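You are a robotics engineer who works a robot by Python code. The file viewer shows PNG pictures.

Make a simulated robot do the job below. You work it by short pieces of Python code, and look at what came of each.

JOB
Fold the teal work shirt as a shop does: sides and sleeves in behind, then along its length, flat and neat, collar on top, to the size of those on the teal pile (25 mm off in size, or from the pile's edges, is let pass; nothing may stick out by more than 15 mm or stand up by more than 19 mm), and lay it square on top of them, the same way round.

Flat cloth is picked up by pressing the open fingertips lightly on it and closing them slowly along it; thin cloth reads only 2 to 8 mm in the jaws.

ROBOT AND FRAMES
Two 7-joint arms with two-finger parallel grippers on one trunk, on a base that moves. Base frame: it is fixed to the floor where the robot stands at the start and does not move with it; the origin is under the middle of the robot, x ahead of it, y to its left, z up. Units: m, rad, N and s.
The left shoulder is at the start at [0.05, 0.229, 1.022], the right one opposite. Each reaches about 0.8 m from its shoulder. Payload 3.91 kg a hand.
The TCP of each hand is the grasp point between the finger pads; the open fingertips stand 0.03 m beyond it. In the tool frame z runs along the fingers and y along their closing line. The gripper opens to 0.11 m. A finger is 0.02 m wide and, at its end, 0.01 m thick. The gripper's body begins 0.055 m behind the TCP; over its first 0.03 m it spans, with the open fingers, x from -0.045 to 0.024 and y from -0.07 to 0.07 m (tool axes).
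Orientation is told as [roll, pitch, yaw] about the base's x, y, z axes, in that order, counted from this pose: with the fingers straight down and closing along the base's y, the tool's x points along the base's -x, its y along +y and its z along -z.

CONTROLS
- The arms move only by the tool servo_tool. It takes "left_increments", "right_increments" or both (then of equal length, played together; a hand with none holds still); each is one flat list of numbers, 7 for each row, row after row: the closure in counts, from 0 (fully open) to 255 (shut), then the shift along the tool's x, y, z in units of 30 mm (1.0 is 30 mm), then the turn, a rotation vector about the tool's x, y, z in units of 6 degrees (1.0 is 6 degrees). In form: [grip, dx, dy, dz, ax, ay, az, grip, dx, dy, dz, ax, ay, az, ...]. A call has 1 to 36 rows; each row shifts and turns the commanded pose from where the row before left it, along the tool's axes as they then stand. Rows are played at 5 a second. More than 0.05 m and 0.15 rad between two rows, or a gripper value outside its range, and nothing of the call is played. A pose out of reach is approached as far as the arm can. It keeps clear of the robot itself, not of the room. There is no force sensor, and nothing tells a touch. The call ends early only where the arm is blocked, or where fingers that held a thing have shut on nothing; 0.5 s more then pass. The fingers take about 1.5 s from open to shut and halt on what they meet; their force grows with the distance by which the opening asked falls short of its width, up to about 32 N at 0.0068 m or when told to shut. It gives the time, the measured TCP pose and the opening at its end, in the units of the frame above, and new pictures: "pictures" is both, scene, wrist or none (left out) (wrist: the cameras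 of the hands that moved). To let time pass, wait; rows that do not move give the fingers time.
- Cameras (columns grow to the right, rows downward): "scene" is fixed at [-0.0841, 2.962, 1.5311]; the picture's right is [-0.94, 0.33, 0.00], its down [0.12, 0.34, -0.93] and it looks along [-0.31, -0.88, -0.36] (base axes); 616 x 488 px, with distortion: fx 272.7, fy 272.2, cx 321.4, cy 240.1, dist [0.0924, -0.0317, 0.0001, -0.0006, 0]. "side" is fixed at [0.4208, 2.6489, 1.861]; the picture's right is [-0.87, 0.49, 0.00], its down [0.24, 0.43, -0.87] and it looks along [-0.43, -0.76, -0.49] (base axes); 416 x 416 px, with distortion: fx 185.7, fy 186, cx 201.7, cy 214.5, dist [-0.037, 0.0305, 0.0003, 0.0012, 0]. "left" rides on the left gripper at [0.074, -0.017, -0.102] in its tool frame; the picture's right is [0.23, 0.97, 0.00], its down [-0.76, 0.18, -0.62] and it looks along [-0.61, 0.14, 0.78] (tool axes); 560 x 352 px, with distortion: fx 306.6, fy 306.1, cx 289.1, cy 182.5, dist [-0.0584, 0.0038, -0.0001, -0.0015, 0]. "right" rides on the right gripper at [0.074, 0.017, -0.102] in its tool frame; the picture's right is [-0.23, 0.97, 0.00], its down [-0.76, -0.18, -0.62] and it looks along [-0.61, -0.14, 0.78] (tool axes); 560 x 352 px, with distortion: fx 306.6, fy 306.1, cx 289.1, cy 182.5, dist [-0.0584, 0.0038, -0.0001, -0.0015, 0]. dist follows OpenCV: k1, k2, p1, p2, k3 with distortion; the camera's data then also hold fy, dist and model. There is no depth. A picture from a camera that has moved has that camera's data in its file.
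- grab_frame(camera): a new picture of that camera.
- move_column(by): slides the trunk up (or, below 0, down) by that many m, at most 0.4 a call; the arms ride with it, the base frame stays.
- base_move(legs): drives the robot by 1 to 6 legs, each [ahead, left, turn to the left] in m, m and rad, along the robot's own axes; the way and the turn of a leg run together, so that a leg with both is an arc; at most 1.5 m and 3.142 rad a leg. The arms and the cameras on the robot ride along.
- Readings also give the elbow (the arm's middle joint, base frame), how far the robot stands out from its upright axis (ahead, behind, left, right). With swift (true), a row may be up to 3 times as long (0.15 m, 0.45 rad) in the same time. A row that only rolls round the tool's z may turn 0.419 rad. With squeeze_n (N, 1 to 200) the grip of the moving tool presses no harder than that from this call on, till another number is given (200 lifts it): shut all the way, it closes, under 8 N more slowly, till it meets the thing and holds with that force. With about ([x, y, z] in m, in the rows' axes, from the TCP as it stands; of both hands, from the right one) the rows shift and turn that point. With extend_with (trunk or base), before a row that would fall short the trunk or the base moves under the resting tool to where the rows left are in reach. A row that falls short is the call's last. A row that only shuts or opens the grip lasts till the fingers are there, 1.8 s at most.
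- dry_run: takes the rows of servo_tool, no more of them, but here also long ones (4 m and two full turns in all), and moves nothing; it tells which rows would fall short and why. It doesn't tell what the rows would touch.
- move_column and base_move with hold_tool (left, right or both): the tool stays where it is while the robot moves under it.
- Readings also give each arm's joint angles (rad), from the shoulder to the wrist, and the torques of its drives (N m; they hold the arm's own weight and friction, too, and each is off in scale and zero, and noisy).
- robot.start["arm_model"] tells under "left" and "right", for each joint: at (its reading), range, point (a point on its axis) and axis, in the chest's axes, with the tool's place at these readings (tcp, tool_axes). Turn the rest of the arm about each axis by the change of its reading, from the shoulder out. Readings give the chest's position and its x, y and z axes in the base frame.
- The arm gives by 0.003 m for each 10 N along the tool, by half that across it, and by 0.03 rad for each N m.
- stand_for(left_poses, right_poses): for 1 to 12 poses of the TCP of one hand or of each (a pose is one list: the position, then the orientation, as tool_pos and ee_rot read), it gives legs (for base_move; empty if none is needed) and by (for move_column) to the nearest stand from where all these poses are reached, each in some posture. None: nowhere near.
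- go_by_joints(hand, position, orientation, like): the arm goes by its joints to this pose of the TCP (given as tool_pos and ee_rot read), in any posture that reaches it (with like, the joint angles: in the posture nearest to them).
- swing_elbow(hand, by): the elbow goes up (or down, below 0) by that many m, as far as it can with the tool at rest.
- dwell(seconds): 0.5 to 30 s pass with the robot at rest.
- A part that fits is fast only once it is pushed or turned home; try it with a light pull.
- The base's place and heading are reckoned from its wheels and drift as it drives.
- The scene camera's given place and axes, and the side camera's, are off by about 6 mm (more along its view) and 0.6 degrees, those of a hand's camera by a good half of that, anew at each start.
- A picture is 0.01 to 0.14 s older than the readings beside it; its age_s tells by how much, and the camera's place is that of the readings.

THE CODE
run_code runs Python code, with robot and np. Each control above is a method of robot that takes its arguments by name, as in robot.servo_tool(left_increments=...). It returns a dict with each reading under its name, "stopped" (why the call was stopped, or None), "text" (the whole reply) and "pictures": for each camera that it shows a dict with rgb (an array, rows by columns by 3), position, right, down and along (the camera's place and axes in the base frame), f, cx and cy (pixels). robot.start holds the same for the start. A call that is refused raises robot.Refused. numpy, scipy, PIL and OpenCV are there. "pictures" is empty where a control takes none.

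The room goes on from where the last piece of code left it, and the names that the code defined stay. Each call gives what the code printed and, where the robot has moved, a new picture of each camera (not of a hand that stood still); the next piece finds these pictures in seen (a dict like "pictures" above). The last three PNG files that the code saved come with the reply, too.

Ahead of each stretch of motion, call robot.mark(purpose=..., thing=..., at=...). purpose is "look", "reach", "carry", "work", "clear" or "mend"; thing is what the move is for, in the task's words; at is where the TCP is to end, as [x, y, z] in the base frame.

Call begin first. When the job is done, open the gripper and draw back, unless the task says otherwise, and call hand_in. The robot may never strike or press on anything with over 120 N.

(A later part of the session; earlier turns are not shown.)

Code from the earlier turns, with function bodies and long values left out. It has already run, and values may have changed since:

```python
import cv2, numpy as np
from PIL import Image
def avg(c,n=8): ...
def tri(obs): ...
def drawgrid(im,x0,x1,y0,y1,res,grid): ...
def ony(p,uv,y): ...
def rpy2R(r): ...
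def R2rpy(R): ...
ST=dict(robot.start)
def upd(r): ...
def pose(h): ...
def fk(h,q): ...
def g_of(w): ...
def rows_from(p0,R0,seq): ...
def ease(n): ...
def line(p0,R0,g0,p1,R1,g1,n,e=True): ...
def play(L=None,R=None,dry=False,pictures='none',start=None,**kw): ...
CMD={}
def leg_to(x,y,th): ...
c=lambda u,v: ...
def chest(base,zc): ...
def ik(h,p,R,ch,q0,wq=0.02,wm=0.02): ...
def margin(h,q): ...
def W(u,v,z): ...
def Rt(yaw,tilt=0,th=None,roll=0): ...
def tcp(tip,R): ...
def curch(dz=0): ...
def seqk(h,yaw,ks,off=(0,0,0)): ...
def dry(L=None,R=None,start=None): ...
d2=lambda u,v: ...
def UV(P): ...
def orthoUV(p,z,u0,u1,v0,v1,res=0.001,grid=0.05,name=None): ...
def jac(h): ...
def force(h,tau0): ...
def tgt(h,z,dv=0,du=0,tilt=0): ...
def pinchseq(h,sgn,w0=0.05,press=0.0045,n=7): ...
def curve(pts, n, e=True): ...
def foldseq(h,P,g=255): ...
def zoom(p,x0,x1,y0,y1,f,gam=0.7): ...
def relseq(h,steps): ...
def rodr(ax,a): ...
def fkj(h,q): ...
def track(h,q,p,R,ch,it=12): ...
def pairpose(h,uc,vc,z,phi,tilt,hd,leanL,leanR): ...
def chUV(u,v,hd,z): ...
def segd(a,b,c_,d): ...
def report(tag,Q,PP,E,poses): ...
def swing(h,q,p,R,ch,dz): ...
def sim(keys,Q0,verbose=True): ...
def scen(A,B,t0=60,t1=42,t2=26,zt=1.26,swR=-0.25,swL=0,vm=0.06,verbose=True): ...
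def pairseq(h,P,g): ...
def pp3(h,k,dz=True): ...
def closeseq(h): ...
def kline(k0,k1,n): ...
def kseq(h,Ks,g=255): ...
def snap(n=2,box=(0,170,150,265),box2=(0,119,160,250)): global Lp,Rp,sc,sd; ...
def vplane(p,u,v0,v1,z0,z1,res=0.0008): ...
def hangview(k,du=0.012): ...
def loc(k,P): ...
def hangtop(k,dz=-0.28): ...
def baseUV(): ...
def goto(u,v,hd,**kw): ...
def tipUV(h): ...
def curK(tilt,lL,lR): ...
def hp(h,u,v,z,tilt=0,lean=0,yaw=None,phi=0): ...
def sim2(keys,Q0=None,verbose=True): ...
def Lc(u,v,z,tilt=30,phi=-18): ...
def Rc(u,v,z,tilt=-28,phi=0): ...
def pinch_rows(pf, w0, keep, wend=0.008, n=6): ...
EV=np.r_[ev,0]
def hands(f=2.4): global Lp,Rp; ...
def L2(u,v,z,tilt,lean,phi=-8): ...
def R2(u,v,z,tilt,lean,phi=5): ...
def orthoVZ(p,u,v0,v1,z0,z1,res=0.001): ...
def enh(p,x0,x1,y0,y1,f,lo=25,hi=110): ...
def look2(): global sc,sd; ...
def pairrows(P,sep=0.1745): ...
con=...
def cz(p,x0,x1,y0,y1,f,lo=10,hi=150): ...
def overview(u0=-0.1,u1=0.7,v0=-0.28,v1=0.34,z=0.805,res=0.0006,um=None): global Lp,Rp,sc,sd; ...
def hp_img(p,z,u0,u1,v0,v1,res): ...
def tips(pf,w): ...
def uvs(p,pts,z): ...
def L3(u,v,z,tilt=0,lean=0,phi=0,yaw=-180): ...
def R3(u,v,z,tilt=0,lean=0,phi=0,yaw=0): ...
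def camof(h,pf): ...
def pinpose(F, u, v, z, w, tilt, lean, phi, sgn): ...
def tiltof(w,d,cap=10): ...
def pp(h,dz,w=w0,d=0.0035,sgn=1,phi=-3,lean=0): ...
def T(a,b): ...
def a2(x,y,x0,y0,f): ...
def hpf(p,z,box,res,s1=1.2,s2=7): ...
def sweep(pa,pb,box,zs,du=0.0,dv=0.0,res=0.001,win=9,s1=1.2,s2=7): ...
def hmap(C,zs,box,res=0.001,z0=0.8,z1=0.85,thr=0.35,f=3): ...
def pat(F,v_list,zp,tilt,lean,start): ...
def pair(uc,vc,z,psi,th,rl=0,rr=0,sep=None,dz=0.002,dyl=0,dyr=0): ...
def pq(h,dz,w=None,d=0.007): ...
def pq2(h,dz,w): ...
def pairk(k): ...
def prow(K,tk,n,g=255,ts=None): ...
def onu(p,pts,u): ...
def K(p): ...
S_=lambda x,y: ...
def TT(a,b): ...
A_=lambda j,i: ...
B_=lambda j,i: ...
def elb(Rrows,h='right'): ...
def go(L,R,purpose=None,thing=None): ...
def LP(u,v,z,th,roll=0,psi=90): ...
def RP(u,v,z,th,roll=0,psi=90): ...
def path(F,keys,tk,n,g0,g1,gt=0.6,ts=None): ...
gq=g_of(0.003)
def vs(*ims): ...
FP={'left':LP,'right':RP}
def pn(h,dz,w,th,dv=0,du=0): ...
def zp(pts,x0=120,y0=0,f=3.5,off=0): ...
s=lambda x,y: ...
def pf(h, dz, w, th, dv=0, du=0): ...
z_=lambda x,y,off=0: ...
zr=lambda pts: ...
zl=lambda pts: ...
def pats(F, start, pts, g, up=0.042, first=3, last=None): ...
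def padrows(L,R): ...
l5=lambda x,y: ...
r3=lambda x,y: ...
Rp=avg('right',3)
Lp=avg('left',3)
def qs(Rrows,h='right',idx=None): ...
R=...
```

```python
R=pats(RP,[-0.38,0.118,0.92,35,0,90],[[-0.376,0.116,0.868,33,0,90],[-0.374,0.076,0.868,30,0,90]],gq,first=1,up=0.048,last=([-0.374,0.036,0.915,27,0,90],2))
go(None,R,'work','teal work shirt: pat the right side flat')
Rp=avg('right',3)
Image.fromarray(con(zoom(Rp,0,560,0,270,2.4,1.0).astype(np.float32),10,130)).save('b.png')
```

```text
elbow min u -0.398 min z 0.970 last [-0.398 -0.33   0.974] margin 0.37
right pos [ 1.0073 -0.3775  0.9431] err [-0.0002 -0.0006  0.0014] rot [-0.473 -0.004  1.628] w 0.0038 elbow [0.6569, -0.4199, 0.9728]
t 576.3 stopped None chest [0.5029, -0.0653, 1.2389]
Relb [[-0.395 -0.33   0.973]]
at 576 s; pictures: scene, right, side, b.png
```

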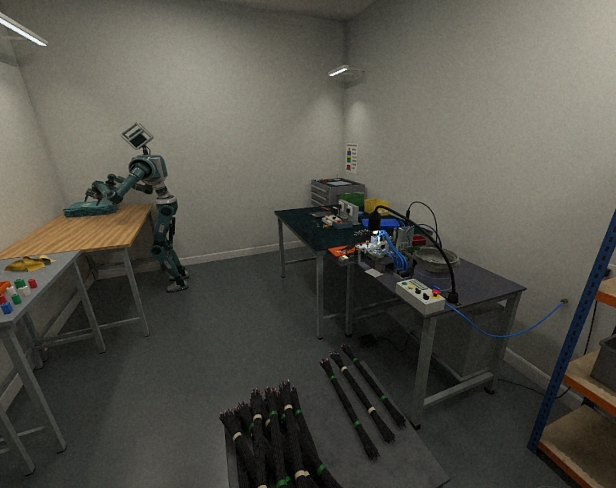

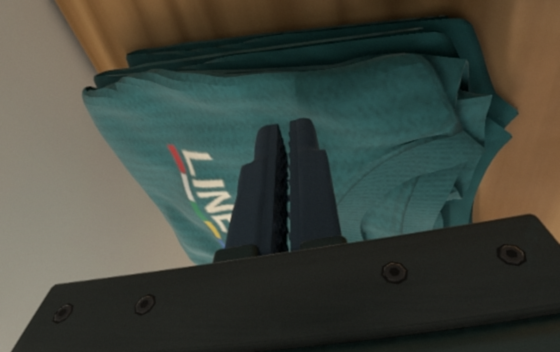

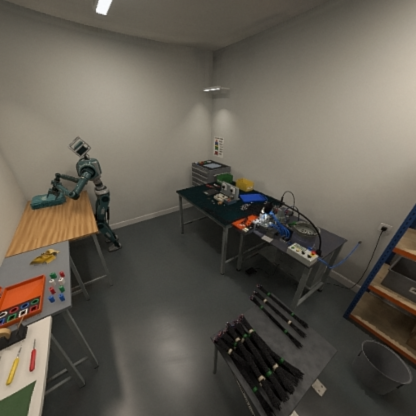

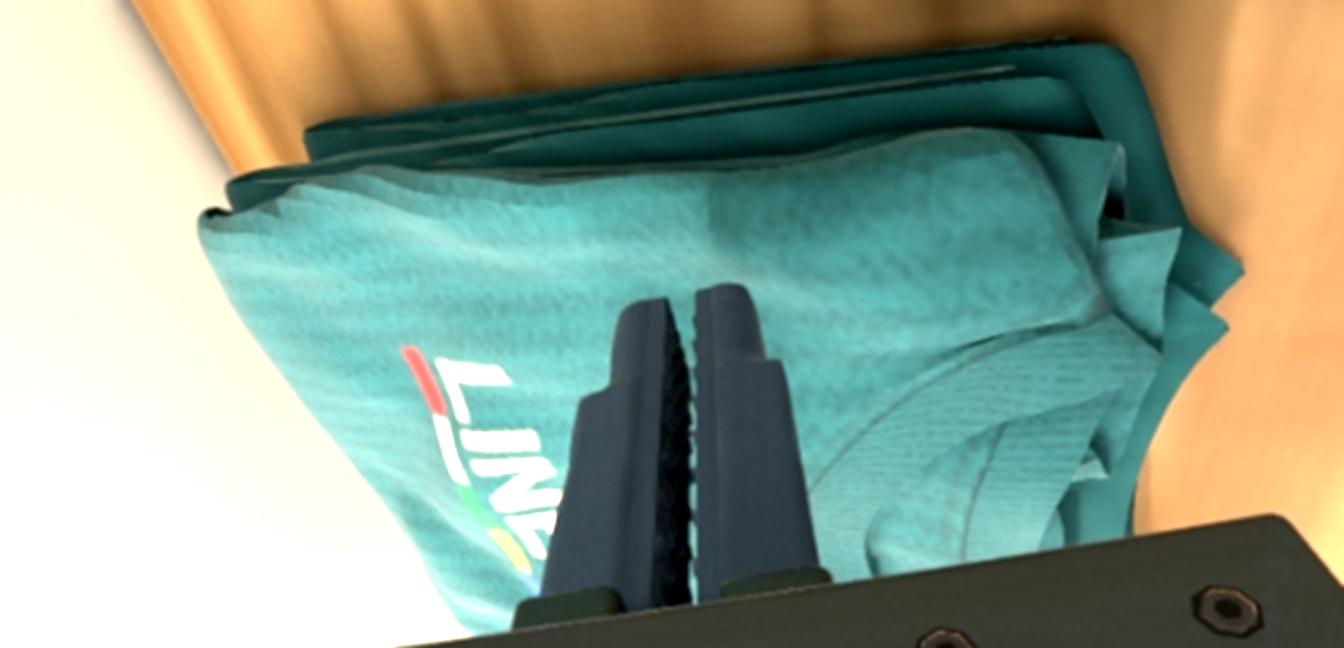

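```python
print(UV(np.array(Rp['position'])))
for z in (0.87,0.88,0.89): print(z,uvs(Rp,[z_(*p) for p in [(800,160),(1005,132),(1105,312),(1162,355),(1120,145),(1180,230),(1108,478)]],z))
print('pile',uvs(Rp,[z_(*p) for p in [(1070,85),(1228,325)]],0.85))
```

```text
[[-0.4485 -0.0392  1.0256]]
0.87 [[-0.391, 0.028], [-0.394, -0.016], [-0.354, -0.037], [-0.344, -0.05], [-0.391, -0.037], [-0.373, -0.049], [-0.305, -0.043]]
0.88 [[-0.394, 0.024], [-0.398, -0.018], [-0.36, -0.037], [-0.351, -0.049], [-0.394, -0.037], [-0.378, -0.048], [-0.315, -0.042]]
0.89 [[-0.398, 0.019], [-0.401, -0.019], [-0.366, -0.038], [-0.357, -0.048], [-0.398, -0.037], [-0.383, -0.048], [-0.324, -0.042]]
pile [[-0.396, -0.026], [-0.34, -0.063]]
at 576 s; pictures: none, as the robot has not moved
```

```python
R=pats(RP,[-0.374,0.036,0.915,27,0,90],[[-0.377,0.036,0.867,27,0,90],[-0.381,0.0,0.866,24,0,90],[-0.372,-0.026,0.865,22,0,90],[-0.338,-0.024,0.866,22,0,90]],gq,first=0,up=0.046,last=([-0.345,0.0,0.935,27,0,90],3))
print(len(R))
go(None,R,'work','teal work shirt: pat the right shoulder flat')
Rp=avg('right',3);sc=avg('scene',4);Lp=avg('left',3)
Image.fromarray(con(zoom(Rp,0,560,0,270,2.4,1.0).astype(np.float32),10,150)).save('a.png')
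Image.fromarray(cz(sc,45,125,175,222,15,10,130)).save('b.png')
```

```text
29
elbow min u -0.403 min z 0.955 last [-0.39  -0.347  0.965] margin 0.21
right pos [ 0.9708 -0.3502  0.9635] err [ 0.001  -0.      0.0018] rot [-0.471 -0.003  1.628] w 0.0022 elbow [0.6419, -0.4149, 0.9659]
t 582.5 stopped None chest [0.5029, -0.0653, 1.2389]
Relb [[-0.389 -0.345  0.966]]
at 582 s; pictures: scene, right, side, a.png, b.png
```

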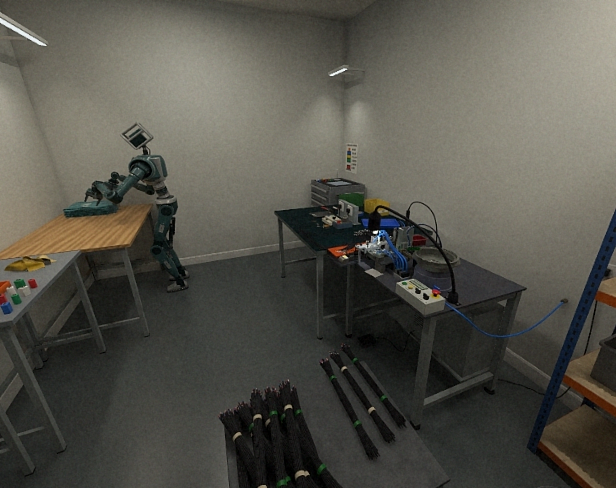

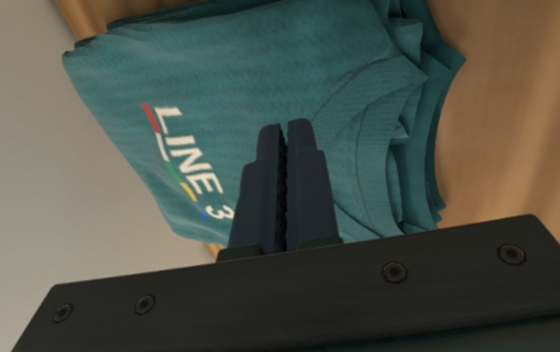

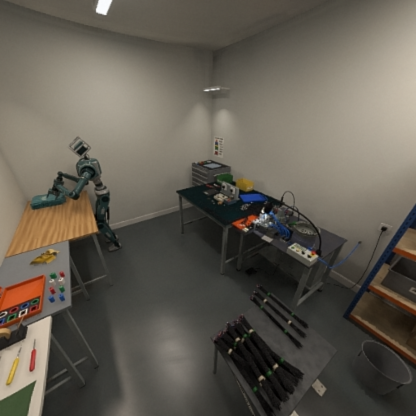

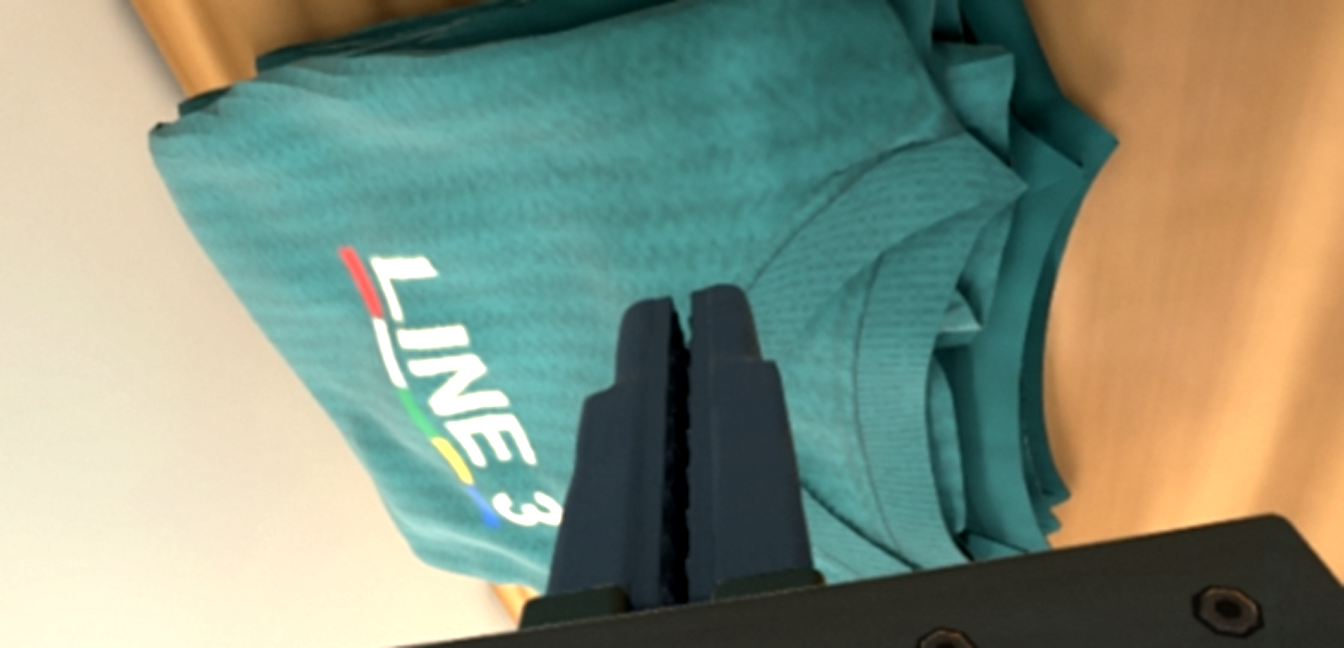

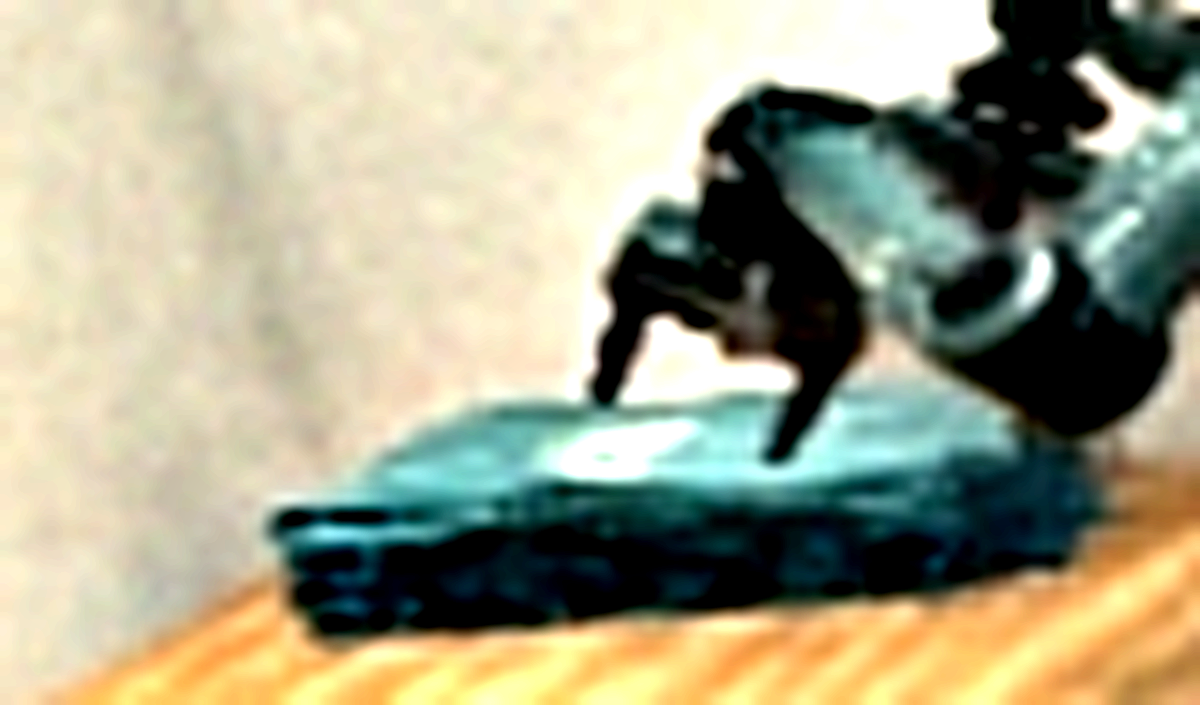

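```python
V1={'L':avg('left',4),'R':avg('right',4)}
L=path(LP,[[-0.03,0.05,0.935,34,-22,90],[-0.08,0.02,0.975,36,-12,90],[-0.15,0.0,0.995,36,-3,90]],[0,0.5,1],8,g_of(0.07),0)
R=path(RP,[[-0.345,0.0,0.935,27,0,90],[-0.37,0.0,0.995,36,0,90]],[0,1],8,gq,0,gt=0.9)
go(L,R,'look','teal work shirt on the pile')
Rp=avg('right',4);Lp=avg('left',4);sc=avg('scene',6);sd=avg('side',6)
V2={'L':Lp,'R':Rp}
Image.fromarray(np.vstack([zoom(p,0,560,0,290,2.4,0.8) for p in (Lp,Rp)])).save('a.png')
Image.fromarray(cz(sc,45,125,175,222,15,10,130)).save('b.png')
```

```text
elbow min u -0.405 min z 0.965 last [-0.405 -0.35   0.972] margin 0.26
left pos [ 0.9541 -0.1547  1.0199] err [ 0.0005 -0.0005  0.0007] rot [ 0.634 -0.042 -1.536] w 0.1099 elbow [0.799, 0.1261, 1.067]
right pos [ 0.9674 -0.3753  1.0208] err [0.0001 0.0001 0.0015] rot [-0.635 -0.003  1.63 ] w 0.11 elbow [0.6369, -0.429, 0.971]
t 584.5 stopped None chest [0.503, -0.0652, 1.2398]
Relb [[-0.403 -0.351  0.971]]
at 584 s; pictures: scene, right, left, side, a.png, b.png
```

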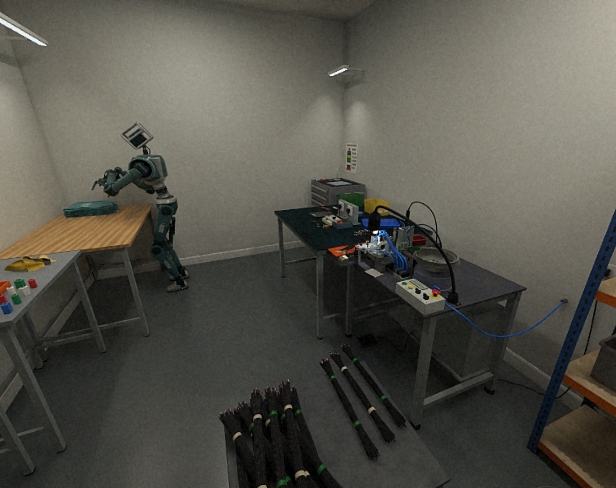

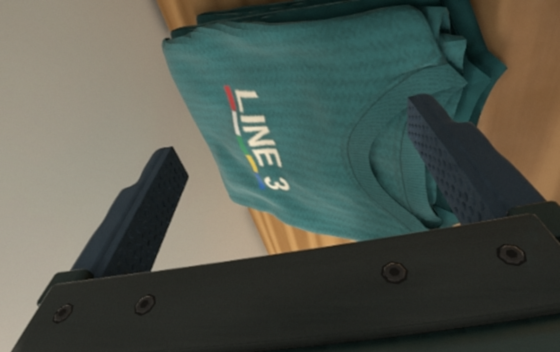

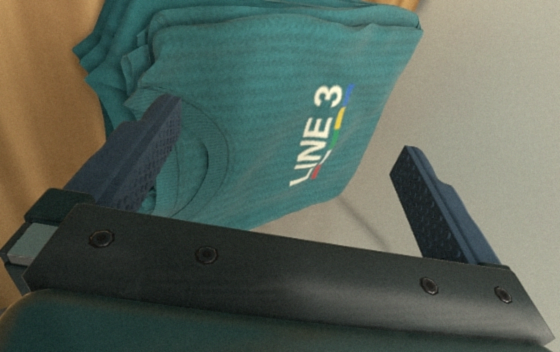

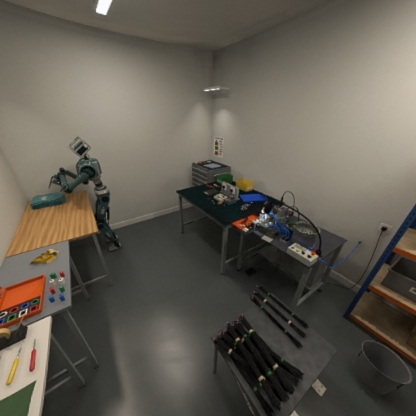

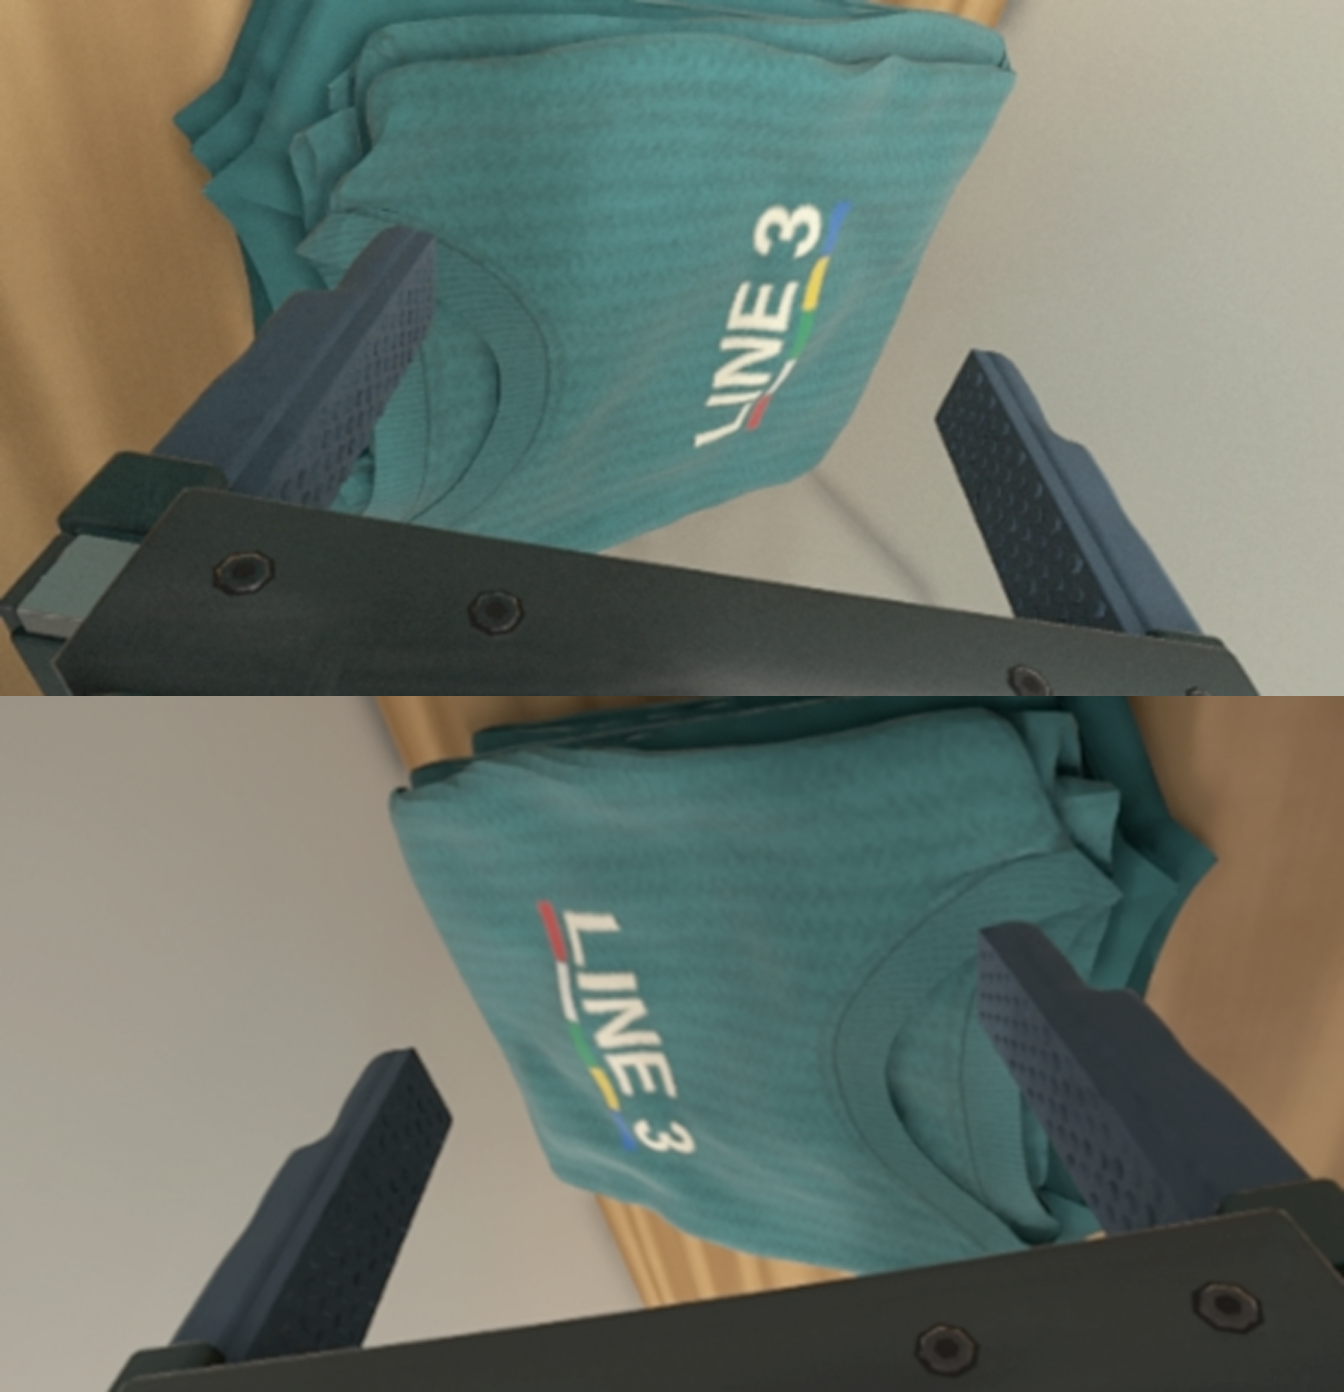

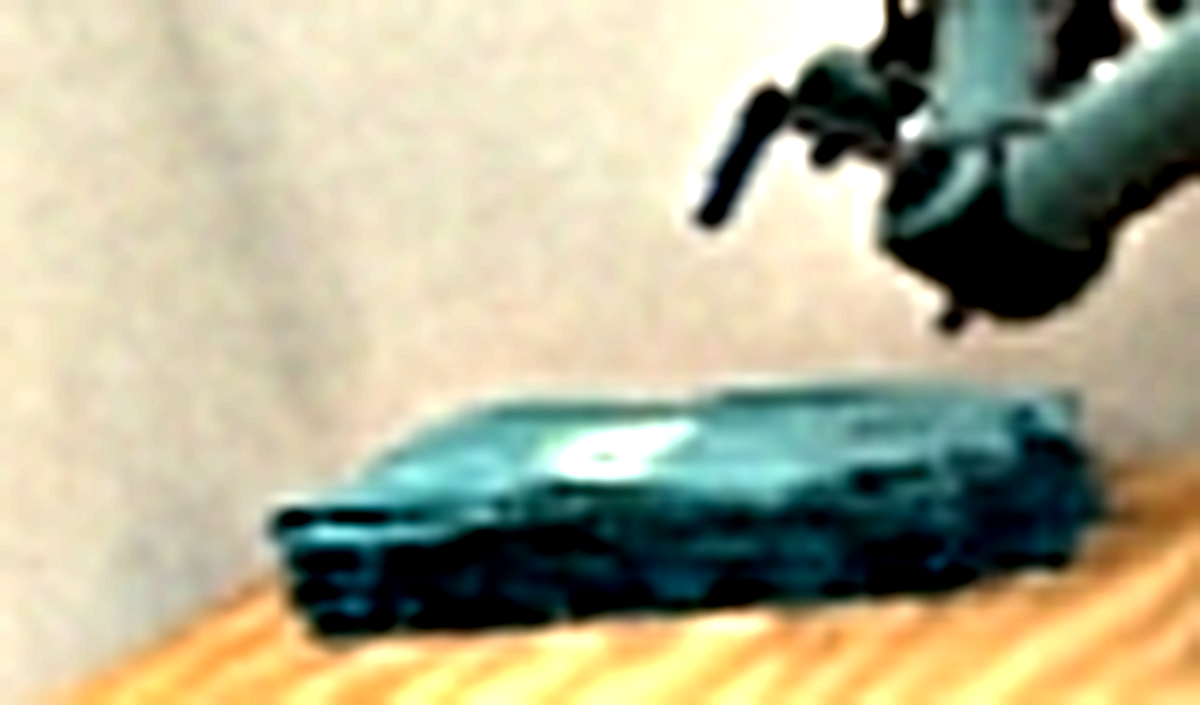

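```python
for n,a,b in [('far L',(1014,73),(556,1175)),('far R',(812,468),(391,812)),('red end',(753,429),(544,902)),('blue end',(843,202),(630,1151)),('L top',(697,443),(614,913)),('yellow/green',(811,309),(598,1068)),('white/green',(792,360),(571,1020)),('seam',(550,365),(836,1070)),('collar in',(499,385),(888,1080))]:
    print(n,TT(z_(*a),z_(*b,696)))
box=(-0.42,-0.10,-0.08,0.32)
ims=[con(orthoUV(p,0.875,*box,res=0.0005,grid=0.05).astype(np.float32),20,170) for p in (Lp,Rp)]
Image.fromarray(np.hstack(ims)).save('a.png')
```

```text
far L ([-0.1302, 0.2783, 0.8814], [2.2, 0.9, 1.5, -0.7])
far R ([-0.3867, 0.2487, 0.8928], [2.9, 1.4, 4.3, -1.5])
red end ([-0.3371, 0.1821, 0.8813], [1.3, 0.5, 1.6, -0.5])
blue end ([-0.1902, 0.1776, 0.888], [2.5, 0.9, 2.0, -0.7])
L top ([-0.3335, 0.139, 0.8812], [1.1, 0.4, 1.4, -0.4])
yellow/green ([-0.2475, 0.1804, 0.8886], [0.7, 0.3, 0.7, -0.3])
white/green ([-0.2792, 0.1812, 0.8909], [2.0, 0.8, 2.1, -0.8])
seam ([-0.2634, 0.0459, 0.872], [1.6, 0.3, 1.6, -0.2])
collar in ([-0.2656, 0.0212, 0.8747], [1.4, 0.1, 1.4, -0.1])
at 584 s; pictures: a.png
```

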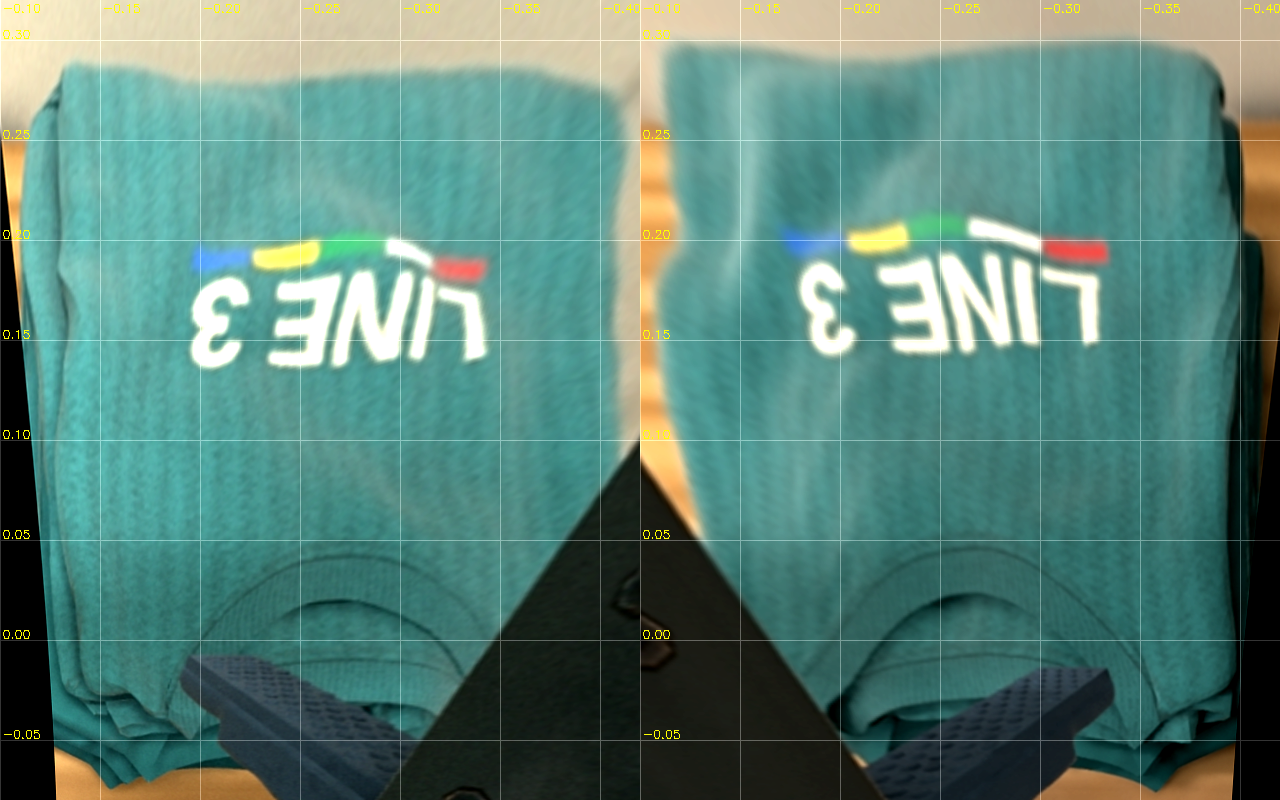

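```python
Lp=avg('left',8);Rp=avg('right',8);V2={'L':Lp,'R':Rp}
box=(-0.41,-0.11,-0.06,0.30); zs=np.arange(0.85,0.905,0.001)
best=None
for dv in (0.0,0.002,0.003,0.004,0.005):
    C=sweep(Lp,Rp,box,zs,dv=dv,win=9,s1=1.0,s2=6); sc_=np.mean(C.max(0)[60:300,40:260]); print(dv,sc_)
    if best is None or sc_>best[0]: best=(sc_,dv,C)
C=best[2]
Image.fromarray(hmap(C,zs,box,z0=0.86,z1=0.9,thr=0.25)).save('a.png')
```

```text
0.0 0.45538056
0.002 0.48672542
0.003 0.50829464
0.004 0.52697545
0.005 0.5390614
at 584 s; pictures: a.png
```

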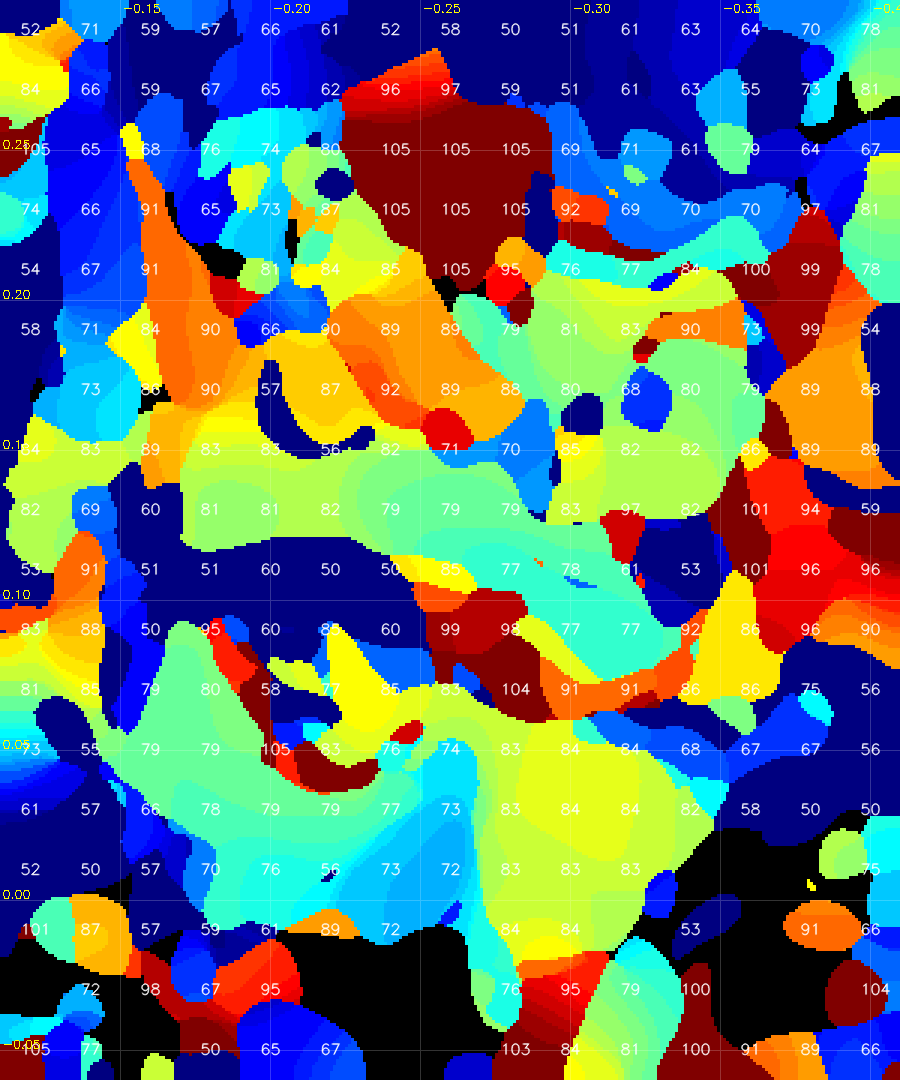

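```python
print(UV(np.array(Lp['position'])),UV(np.array(V1['L']['position'])),UV(np.array(Rp['position'])))
A=con(zoom(Lp,250,440,0,70,7,1.0).astype(np.float32),30,170)
B=con(zoom(V1['L'],250,440,50,150,7,1.0).astype(np.float32),30,190)
Image.fromarray(np.vstack([A,B])).save('a.png')
A=con(zoom(Lp,60,220,0,130,5,1.0).astype(np.float32),30,170)
B=con(zoom(Rp,370,520,0,130,5,1.0).astype(np.float32),10,130)
Image.fromarray(np.hstack([A,B])).save('b.png')
```

```text
[[-0.0704 -0.0894  1.0886]] [[ 0.0879 -0.0176  1.0039]] [[-0.4441 -0.0914  1.0919]]
at 584 s; pictures: a.png, b.png
```

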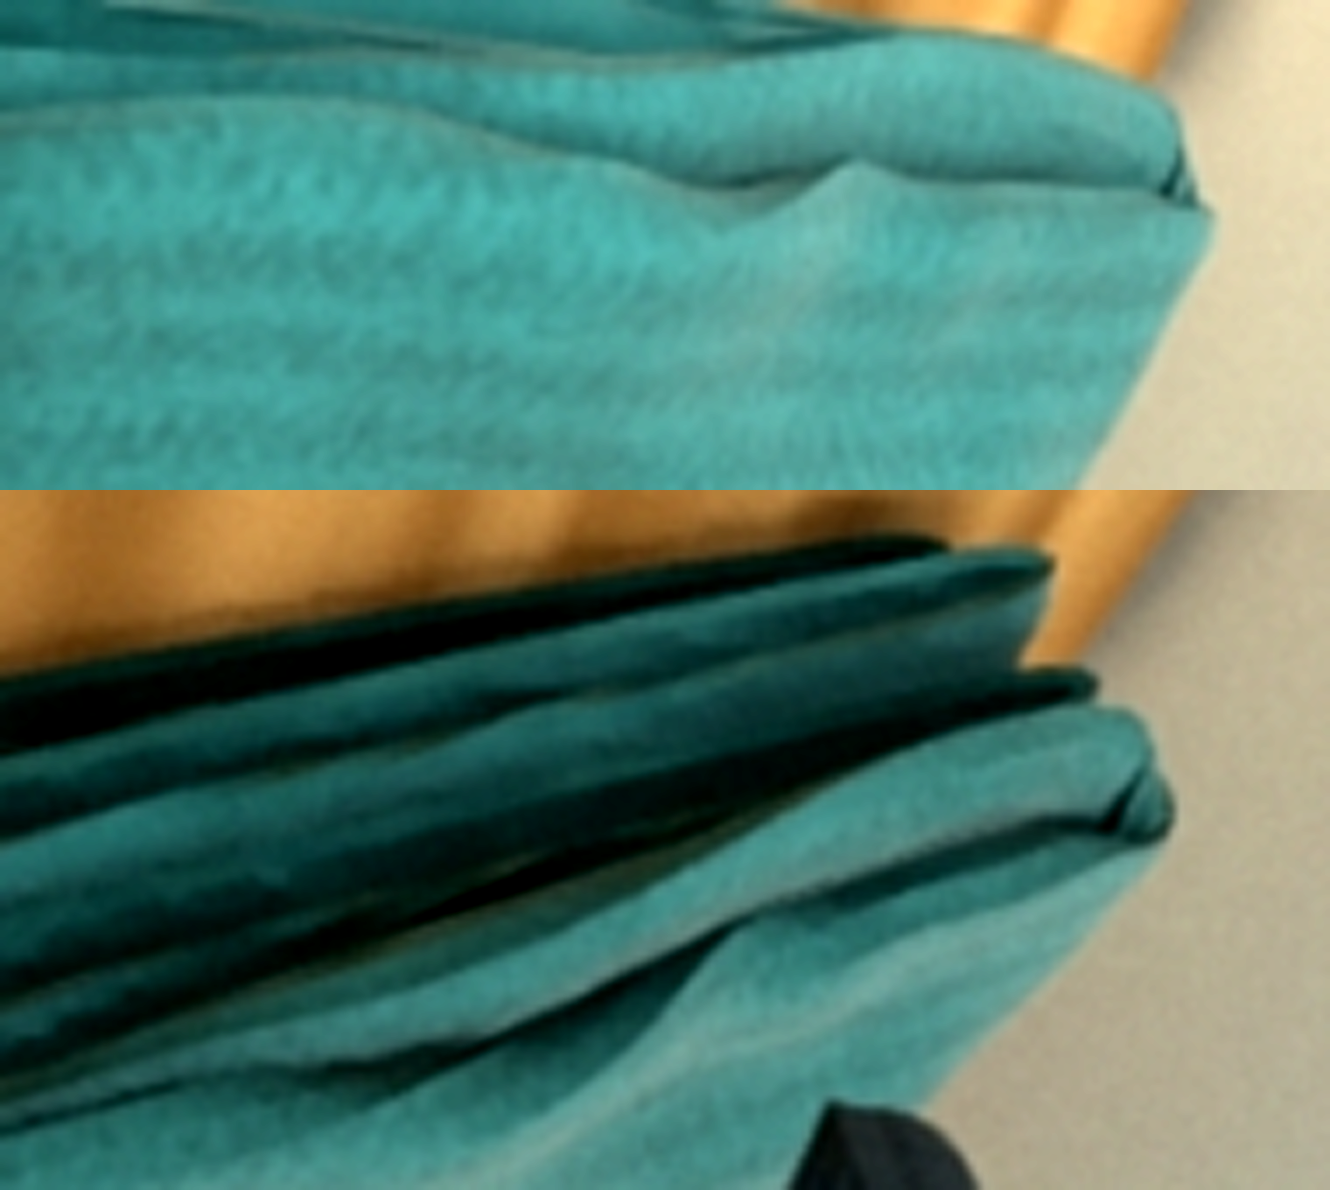

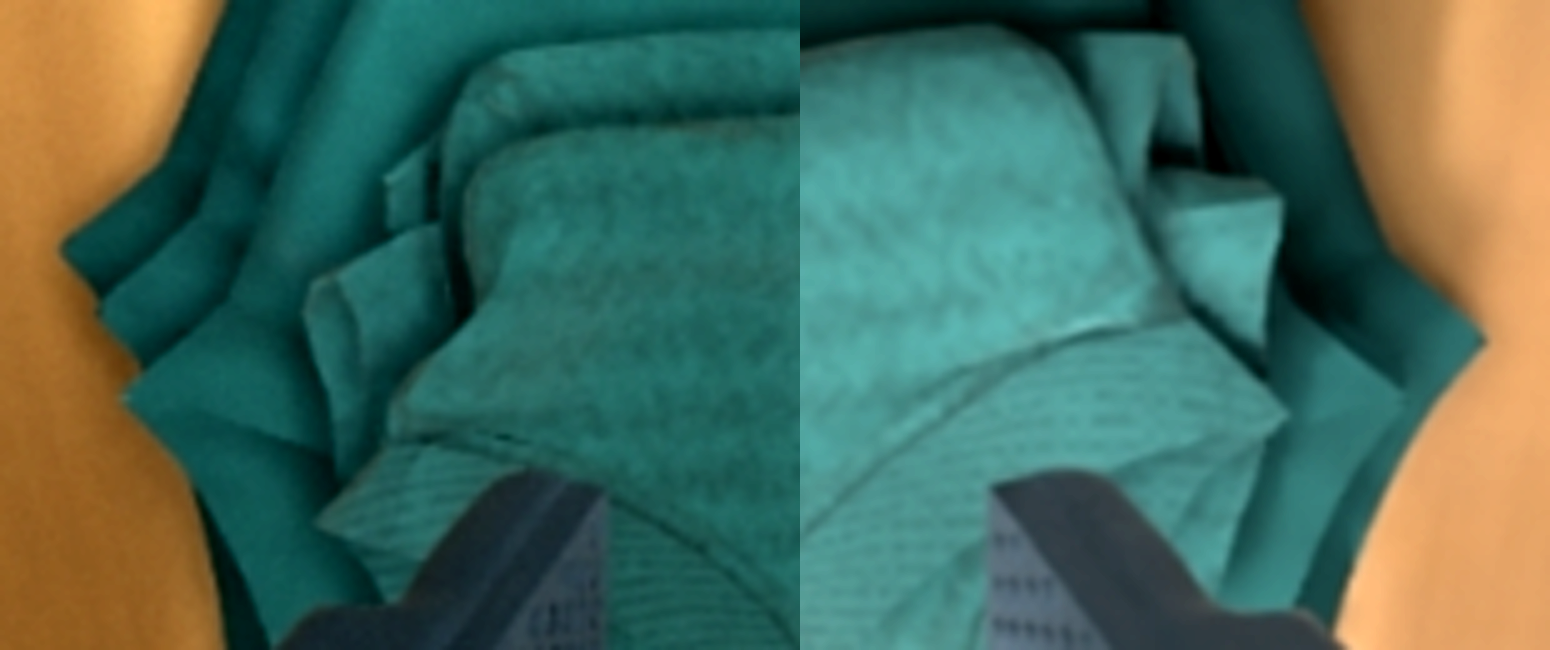

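```python
a2=lambda x,y:((x+0.5)/7-0.5+250,(y+0.5)/7-0.5)
a1=lambda x,y:((x+0.5)/7-0.5+250,(y-490+0.5)/7-0.5+50)
def T2(*obs):
    X,e=tri(list(obs)); return np.round(UV(X).ravel(),4).tolist(),np.round(np.ravel(e),1).tolist()
for n,a,b in [('top corner',(1212,212),(1168,840)),('notch',(1165,192),(1108,828)),('notch2',(1183,150),(1150,762)),('peak',(860,162),(740,925)),('tube end',(1170,100),(1140,722))]:
    print(n,T2((V2['L'],a2(*a)),(V1['L'],a1(*b))))
print('blue',T2((V2['L'],z_(843,202)),(V1['L'],l5(783,530))),'y/g',T2((V2['L'],z_(811,309)),(V1['L'],l5(712,667))))
print('pile tips',T2((V2['L'],z_(204,190)),(V1['L'],z_(220,480))),T2((V2['L'],z_(174,119)),(V1['L'],z_(187,389))))
for z in (0.857,0.865): print('tube',z,uvs(V2['L'],[a2(*p) for p in [(350,55),(650,68),(900,35),(1000,38),(1100,65),(1170,100)]],z))
for z in (0.868,0.876): print('top',z,uvs(V2['L'],[a2(*p) for p in [(20,125),(300,95),(600,158),(720,195),(860,162),(1000,180),(1200,205)]],z))
print('pile top edge',uvs(V2['L'],[a2(*p) for p in [(120,5),(500,45)]],0.847), onu(V1['L'],[a1(1095,682),a1(1050,565)],-0.124))
b_l=lambda x,y:((x+0.5)/5-0.5+60,(y+0.5)/5-0.5); b_r=lambda x,y:((x-800+0.5)/5-0.5+370,(y+0.5)/5-0.5)
print('L face',uvs(Lp,[b_l(*p) for p in [(520,138),(468,190),(472,315),(390,400),(318,522)]],0.875))
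print('L hem',uvs(Lp,[b_l(*p) for p in [(500,55),(445,130),(386,180),(308,290)]],0.863),'pile tip',uvs(Lp,[b_l(125,402)],0.852))
print('R face',uvs(Rp,[b_r(*p) for p in [(1000,27),(1060,70),(1180,305),(1288,413)]],0.877))
print('R hem',uvs(Rp,[b_r(*p) for p in [(1188,38),(1283,200),(1265,370)]],0.866),'pile tip',uvs(Rp,[b_r(1402,402)],0.855))
```

```text
top corner ([-0.1288, 0.2725, 0.8823], [0.3, 0.0, -0.3, -0.1])
notch ([-0.1277, 0.262, 0.8781], [-0.2, -0.0, 0.2, 0.1])
notch2 ([-0.1226, 0.2734, 0.8714], [0.0, 0.0, -0.0, -0.0])
peak ([-0.129, 0.1875, 0.8746], [0.0, 0.0, -0.0, -0.0])
tube end ([-0.1161, 0.2689, 0.8679], [0.0, 0.0, -0.0, -0.0])
blue ([-0.1903, 0.1763, 0.8854], [0.1, 0.0, -0.1, -0.0]) y/g ([-0.2461, 0.1771, 0.8891], [-0.5, -0.1, 0.4, 0.2])
pile tips ([-0.189, -0.0674, 0.8442], [0.2, 0.1, -0.2, -0.0]) ([-0.1828, -0.0686, 0.8048], [0.4, 0.1, -0.3, -0.0])
tube 0.857 [[-0.127, 0.104], [-0.124, 0.158], [-0.115, 0.208], [-0.113, 0.233], [-0.115, 0.262], [-0.118, 0.287]]
tube 0.865 [[-0.125, 0.098], [-0.122, 0.149], [-0.114, 0.198], [-0.112, 0.222], [-0.113, 0.25], [-0.117, 0.274]]
top 0.868 [[-0.135, 0.051], [-0.129, 0.089], [-0.133, 0.142], [-0.137, 0.168], [-0.131, 0.196], [-0.131, 0.232], [-0.132, 0.292]]
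top 0.876 [[-0.132, 0.046], [-0.127, 0.083], [-0.131, 0.134], [-0.135, 0.159], [-0.129, 0.186], [-0.129, 0.22], [-0.13, 0.278]]
pile top edge [[-0.126, 0.076], [-0.126, 0.138]] [[-0.124  0.278  0.853]
 [-0.124  0.289  0.827]]
L face [[-0.142, -0.02], [-0.148, -0.027], [-0.165, -0.027], [-0.177, -0.038], [-0.195, -0.049]]
L hem [[-0.135, -0.018], [-0.145, -0.026], [-0.151, -0.034], [-0.166, -0.045]] pile tip [[-0.186, -0.068]]
R face [[-0.398, -0.017], [-0.392, -0.024], [-0.362, -0.04], [-0.348, -0.055]]
R hem [[-0.392, -0.037], [-0.372, -0.05], [-0.349, -0.049]] pile tip [[-0.341, -0.065]]
at 584 s; pictures: none, as the robot has not moved
```

```python
PS={'left':85,'right':110}
PN={'left':[-0.160,-0.032,0.8625],'right':[-0.376,-0.0365,0.8655]}
def pn2(h,dz,w,th,dv=0,du=0,ref=1):
    u,v,z=PN[h]; p,Rr=FP[h](u+du,v+dv,z+dz,th,0,PS[h]); ax=Rr[:,1]*np.sign(Rr[:,1]@EV)
    return (p+ax*w/2,Rr) if ref>0 else (p-ax*w/2+ax*0.003,Rr)
print(ST['right_joint angles'],ST['left_joint angles'])
def appr(h,th,n=10,w=0.028):
    p1,R1=pn2(h,0.03,w,th); p0,R0=CMD[h]
    return line(p0,R0,0,p1,R1,g_of(w),n)
for th in (12,15):
    R=appr('right',th)+[(*pn2('right',0,0.028,th),g_of(0.028))]
    o=qs(R); print(th,elb(R)[0],o[-2],o[-1])
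    L=appr('left',th)+[(*pn2('left',0,0.028,th),g_of(0.028))]
    print(qs(L,'left')[-1]); print(dry(L,R,start=CMD))
```

```text
[0.183, 0.459, 0.141, 2.194, 0.496, -1.735, -1.422] [0.948, -0.099, -1.215, 1.663, 0.281, -1.822, -0.264]
12 elbow min u -0.427 min z 0.973 last [-0.422 -0.348  0.983] margin 0.16 (array([ 0.25,  0.56, -0.03,  1.88,  0.66, -1.85, -1.72]), array([-0.427, -0.337,  0.989]), np.float64(0.16)) (array([ 0.2 ,  0.54, -0.05,  1.83,  0.63, -1.76, -1.74]), array([-0.422, -0.348,  0.983]), np.float64(0.25))
(array([ 0.84, -0.18, -1.17,  1.26,  0.51, -1.65, -0.46]), array([ 0.118, -0.179,  1.043]), np.float64(0.22))
every row is in reach
15 elbow min u -0.427 min z 0.973 last [-0.422 -0.359  0.98 ] margin 0.21 (array([ 0.2 ,  0.55,  0.  ,  1.91,  0.67, -1.8 , -1.73]), array([-0.427, -0.348,  0.986]), np.float64(0.21)) (array([ 0.16,  0.54, -0.01,  1.86,  0.64, -1.71, -1.76]), array([-0.422, -0.359,  0.98 ]), np.float64(0.29))
(array([ 0.83, -0.16, -1.2 ,  1.3 ,  0.47, -1.64, -0.43]), array([ 0.123, -0.18 ,  1.04 ]), np.float64(0.24))
every row is in reach
at 584 s; pictures: scene, side
```

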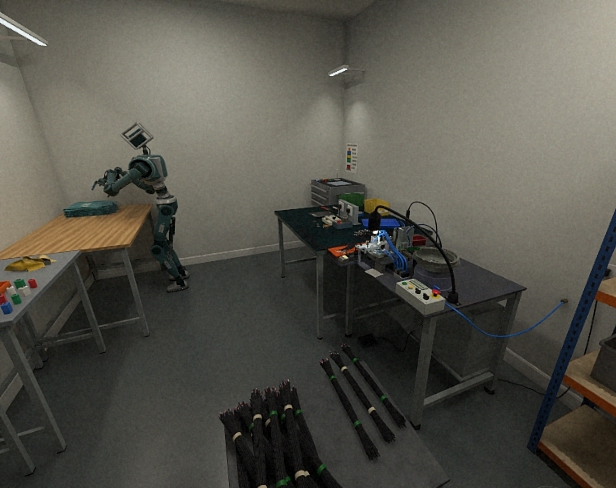

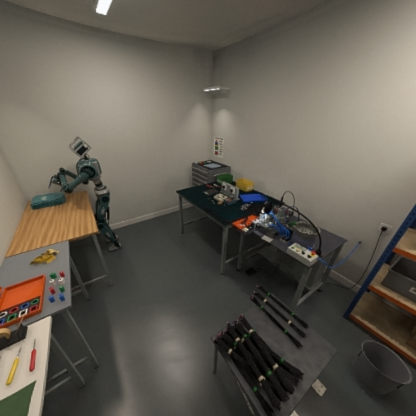

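```python
robot.mark(purpose='reach',thing='teal work shirt: shoulders',at=[float(x) for x in pn2('right',0.03,0.028,12)[0]])
r=upd(robot.swing_elbow(hand='right',by=-0.018)); print(np.round(UV(np.array(ST['right_elbow'])),3),ST['right_joint angles'],r['stopped'])
R=appr('right',12);L=appr('left',12)
print(elb(R))
if go(L,R):
    Rp=avg('right',3);Lp=avg('left',3)
    Image.fromarray(np.vstack([zoom(p,120,440,0,250,3.5,0.75) for p in (Lp,Rp)])).save('a.png')
```

```text
[[-0.362 -0.338  0.956]] [0.215, 0.307, 0.218, 2.194, 0.394, -1.806, -1.571] None
('elbow min u -0.392 min z 0.957 last [-0.392 -0.331  0.97 ] margin 0.08', np.float64(-0.3922336625613352))
elbow min u -0.392 min z 0.957 last [-0.392 -0.331  0.97 ] margin 0.08
left pos [ 0.9486 -0.1677  0.9252] err [ 0.0012 -0.0008  0.0004] rot [ 0.21  -0.004 -1.592] w 0.028 elbow [0.783, 0.1001, 1.0519]
right pos [ 0.9558 -0.3796  0.9287] err [ 0.0001 -0.      0.0009] rot [-0.214 -0.002  1.979] w 0.0283 elbow [0.652, -0.449, 0.9862]
t 587.7 stopped None chest [0.5029, -0.0655, 1.2389]
Relb [[-0.424 -0.337  0.986]]
at 588 s; pictures: scene, right, left, side, a.png
```

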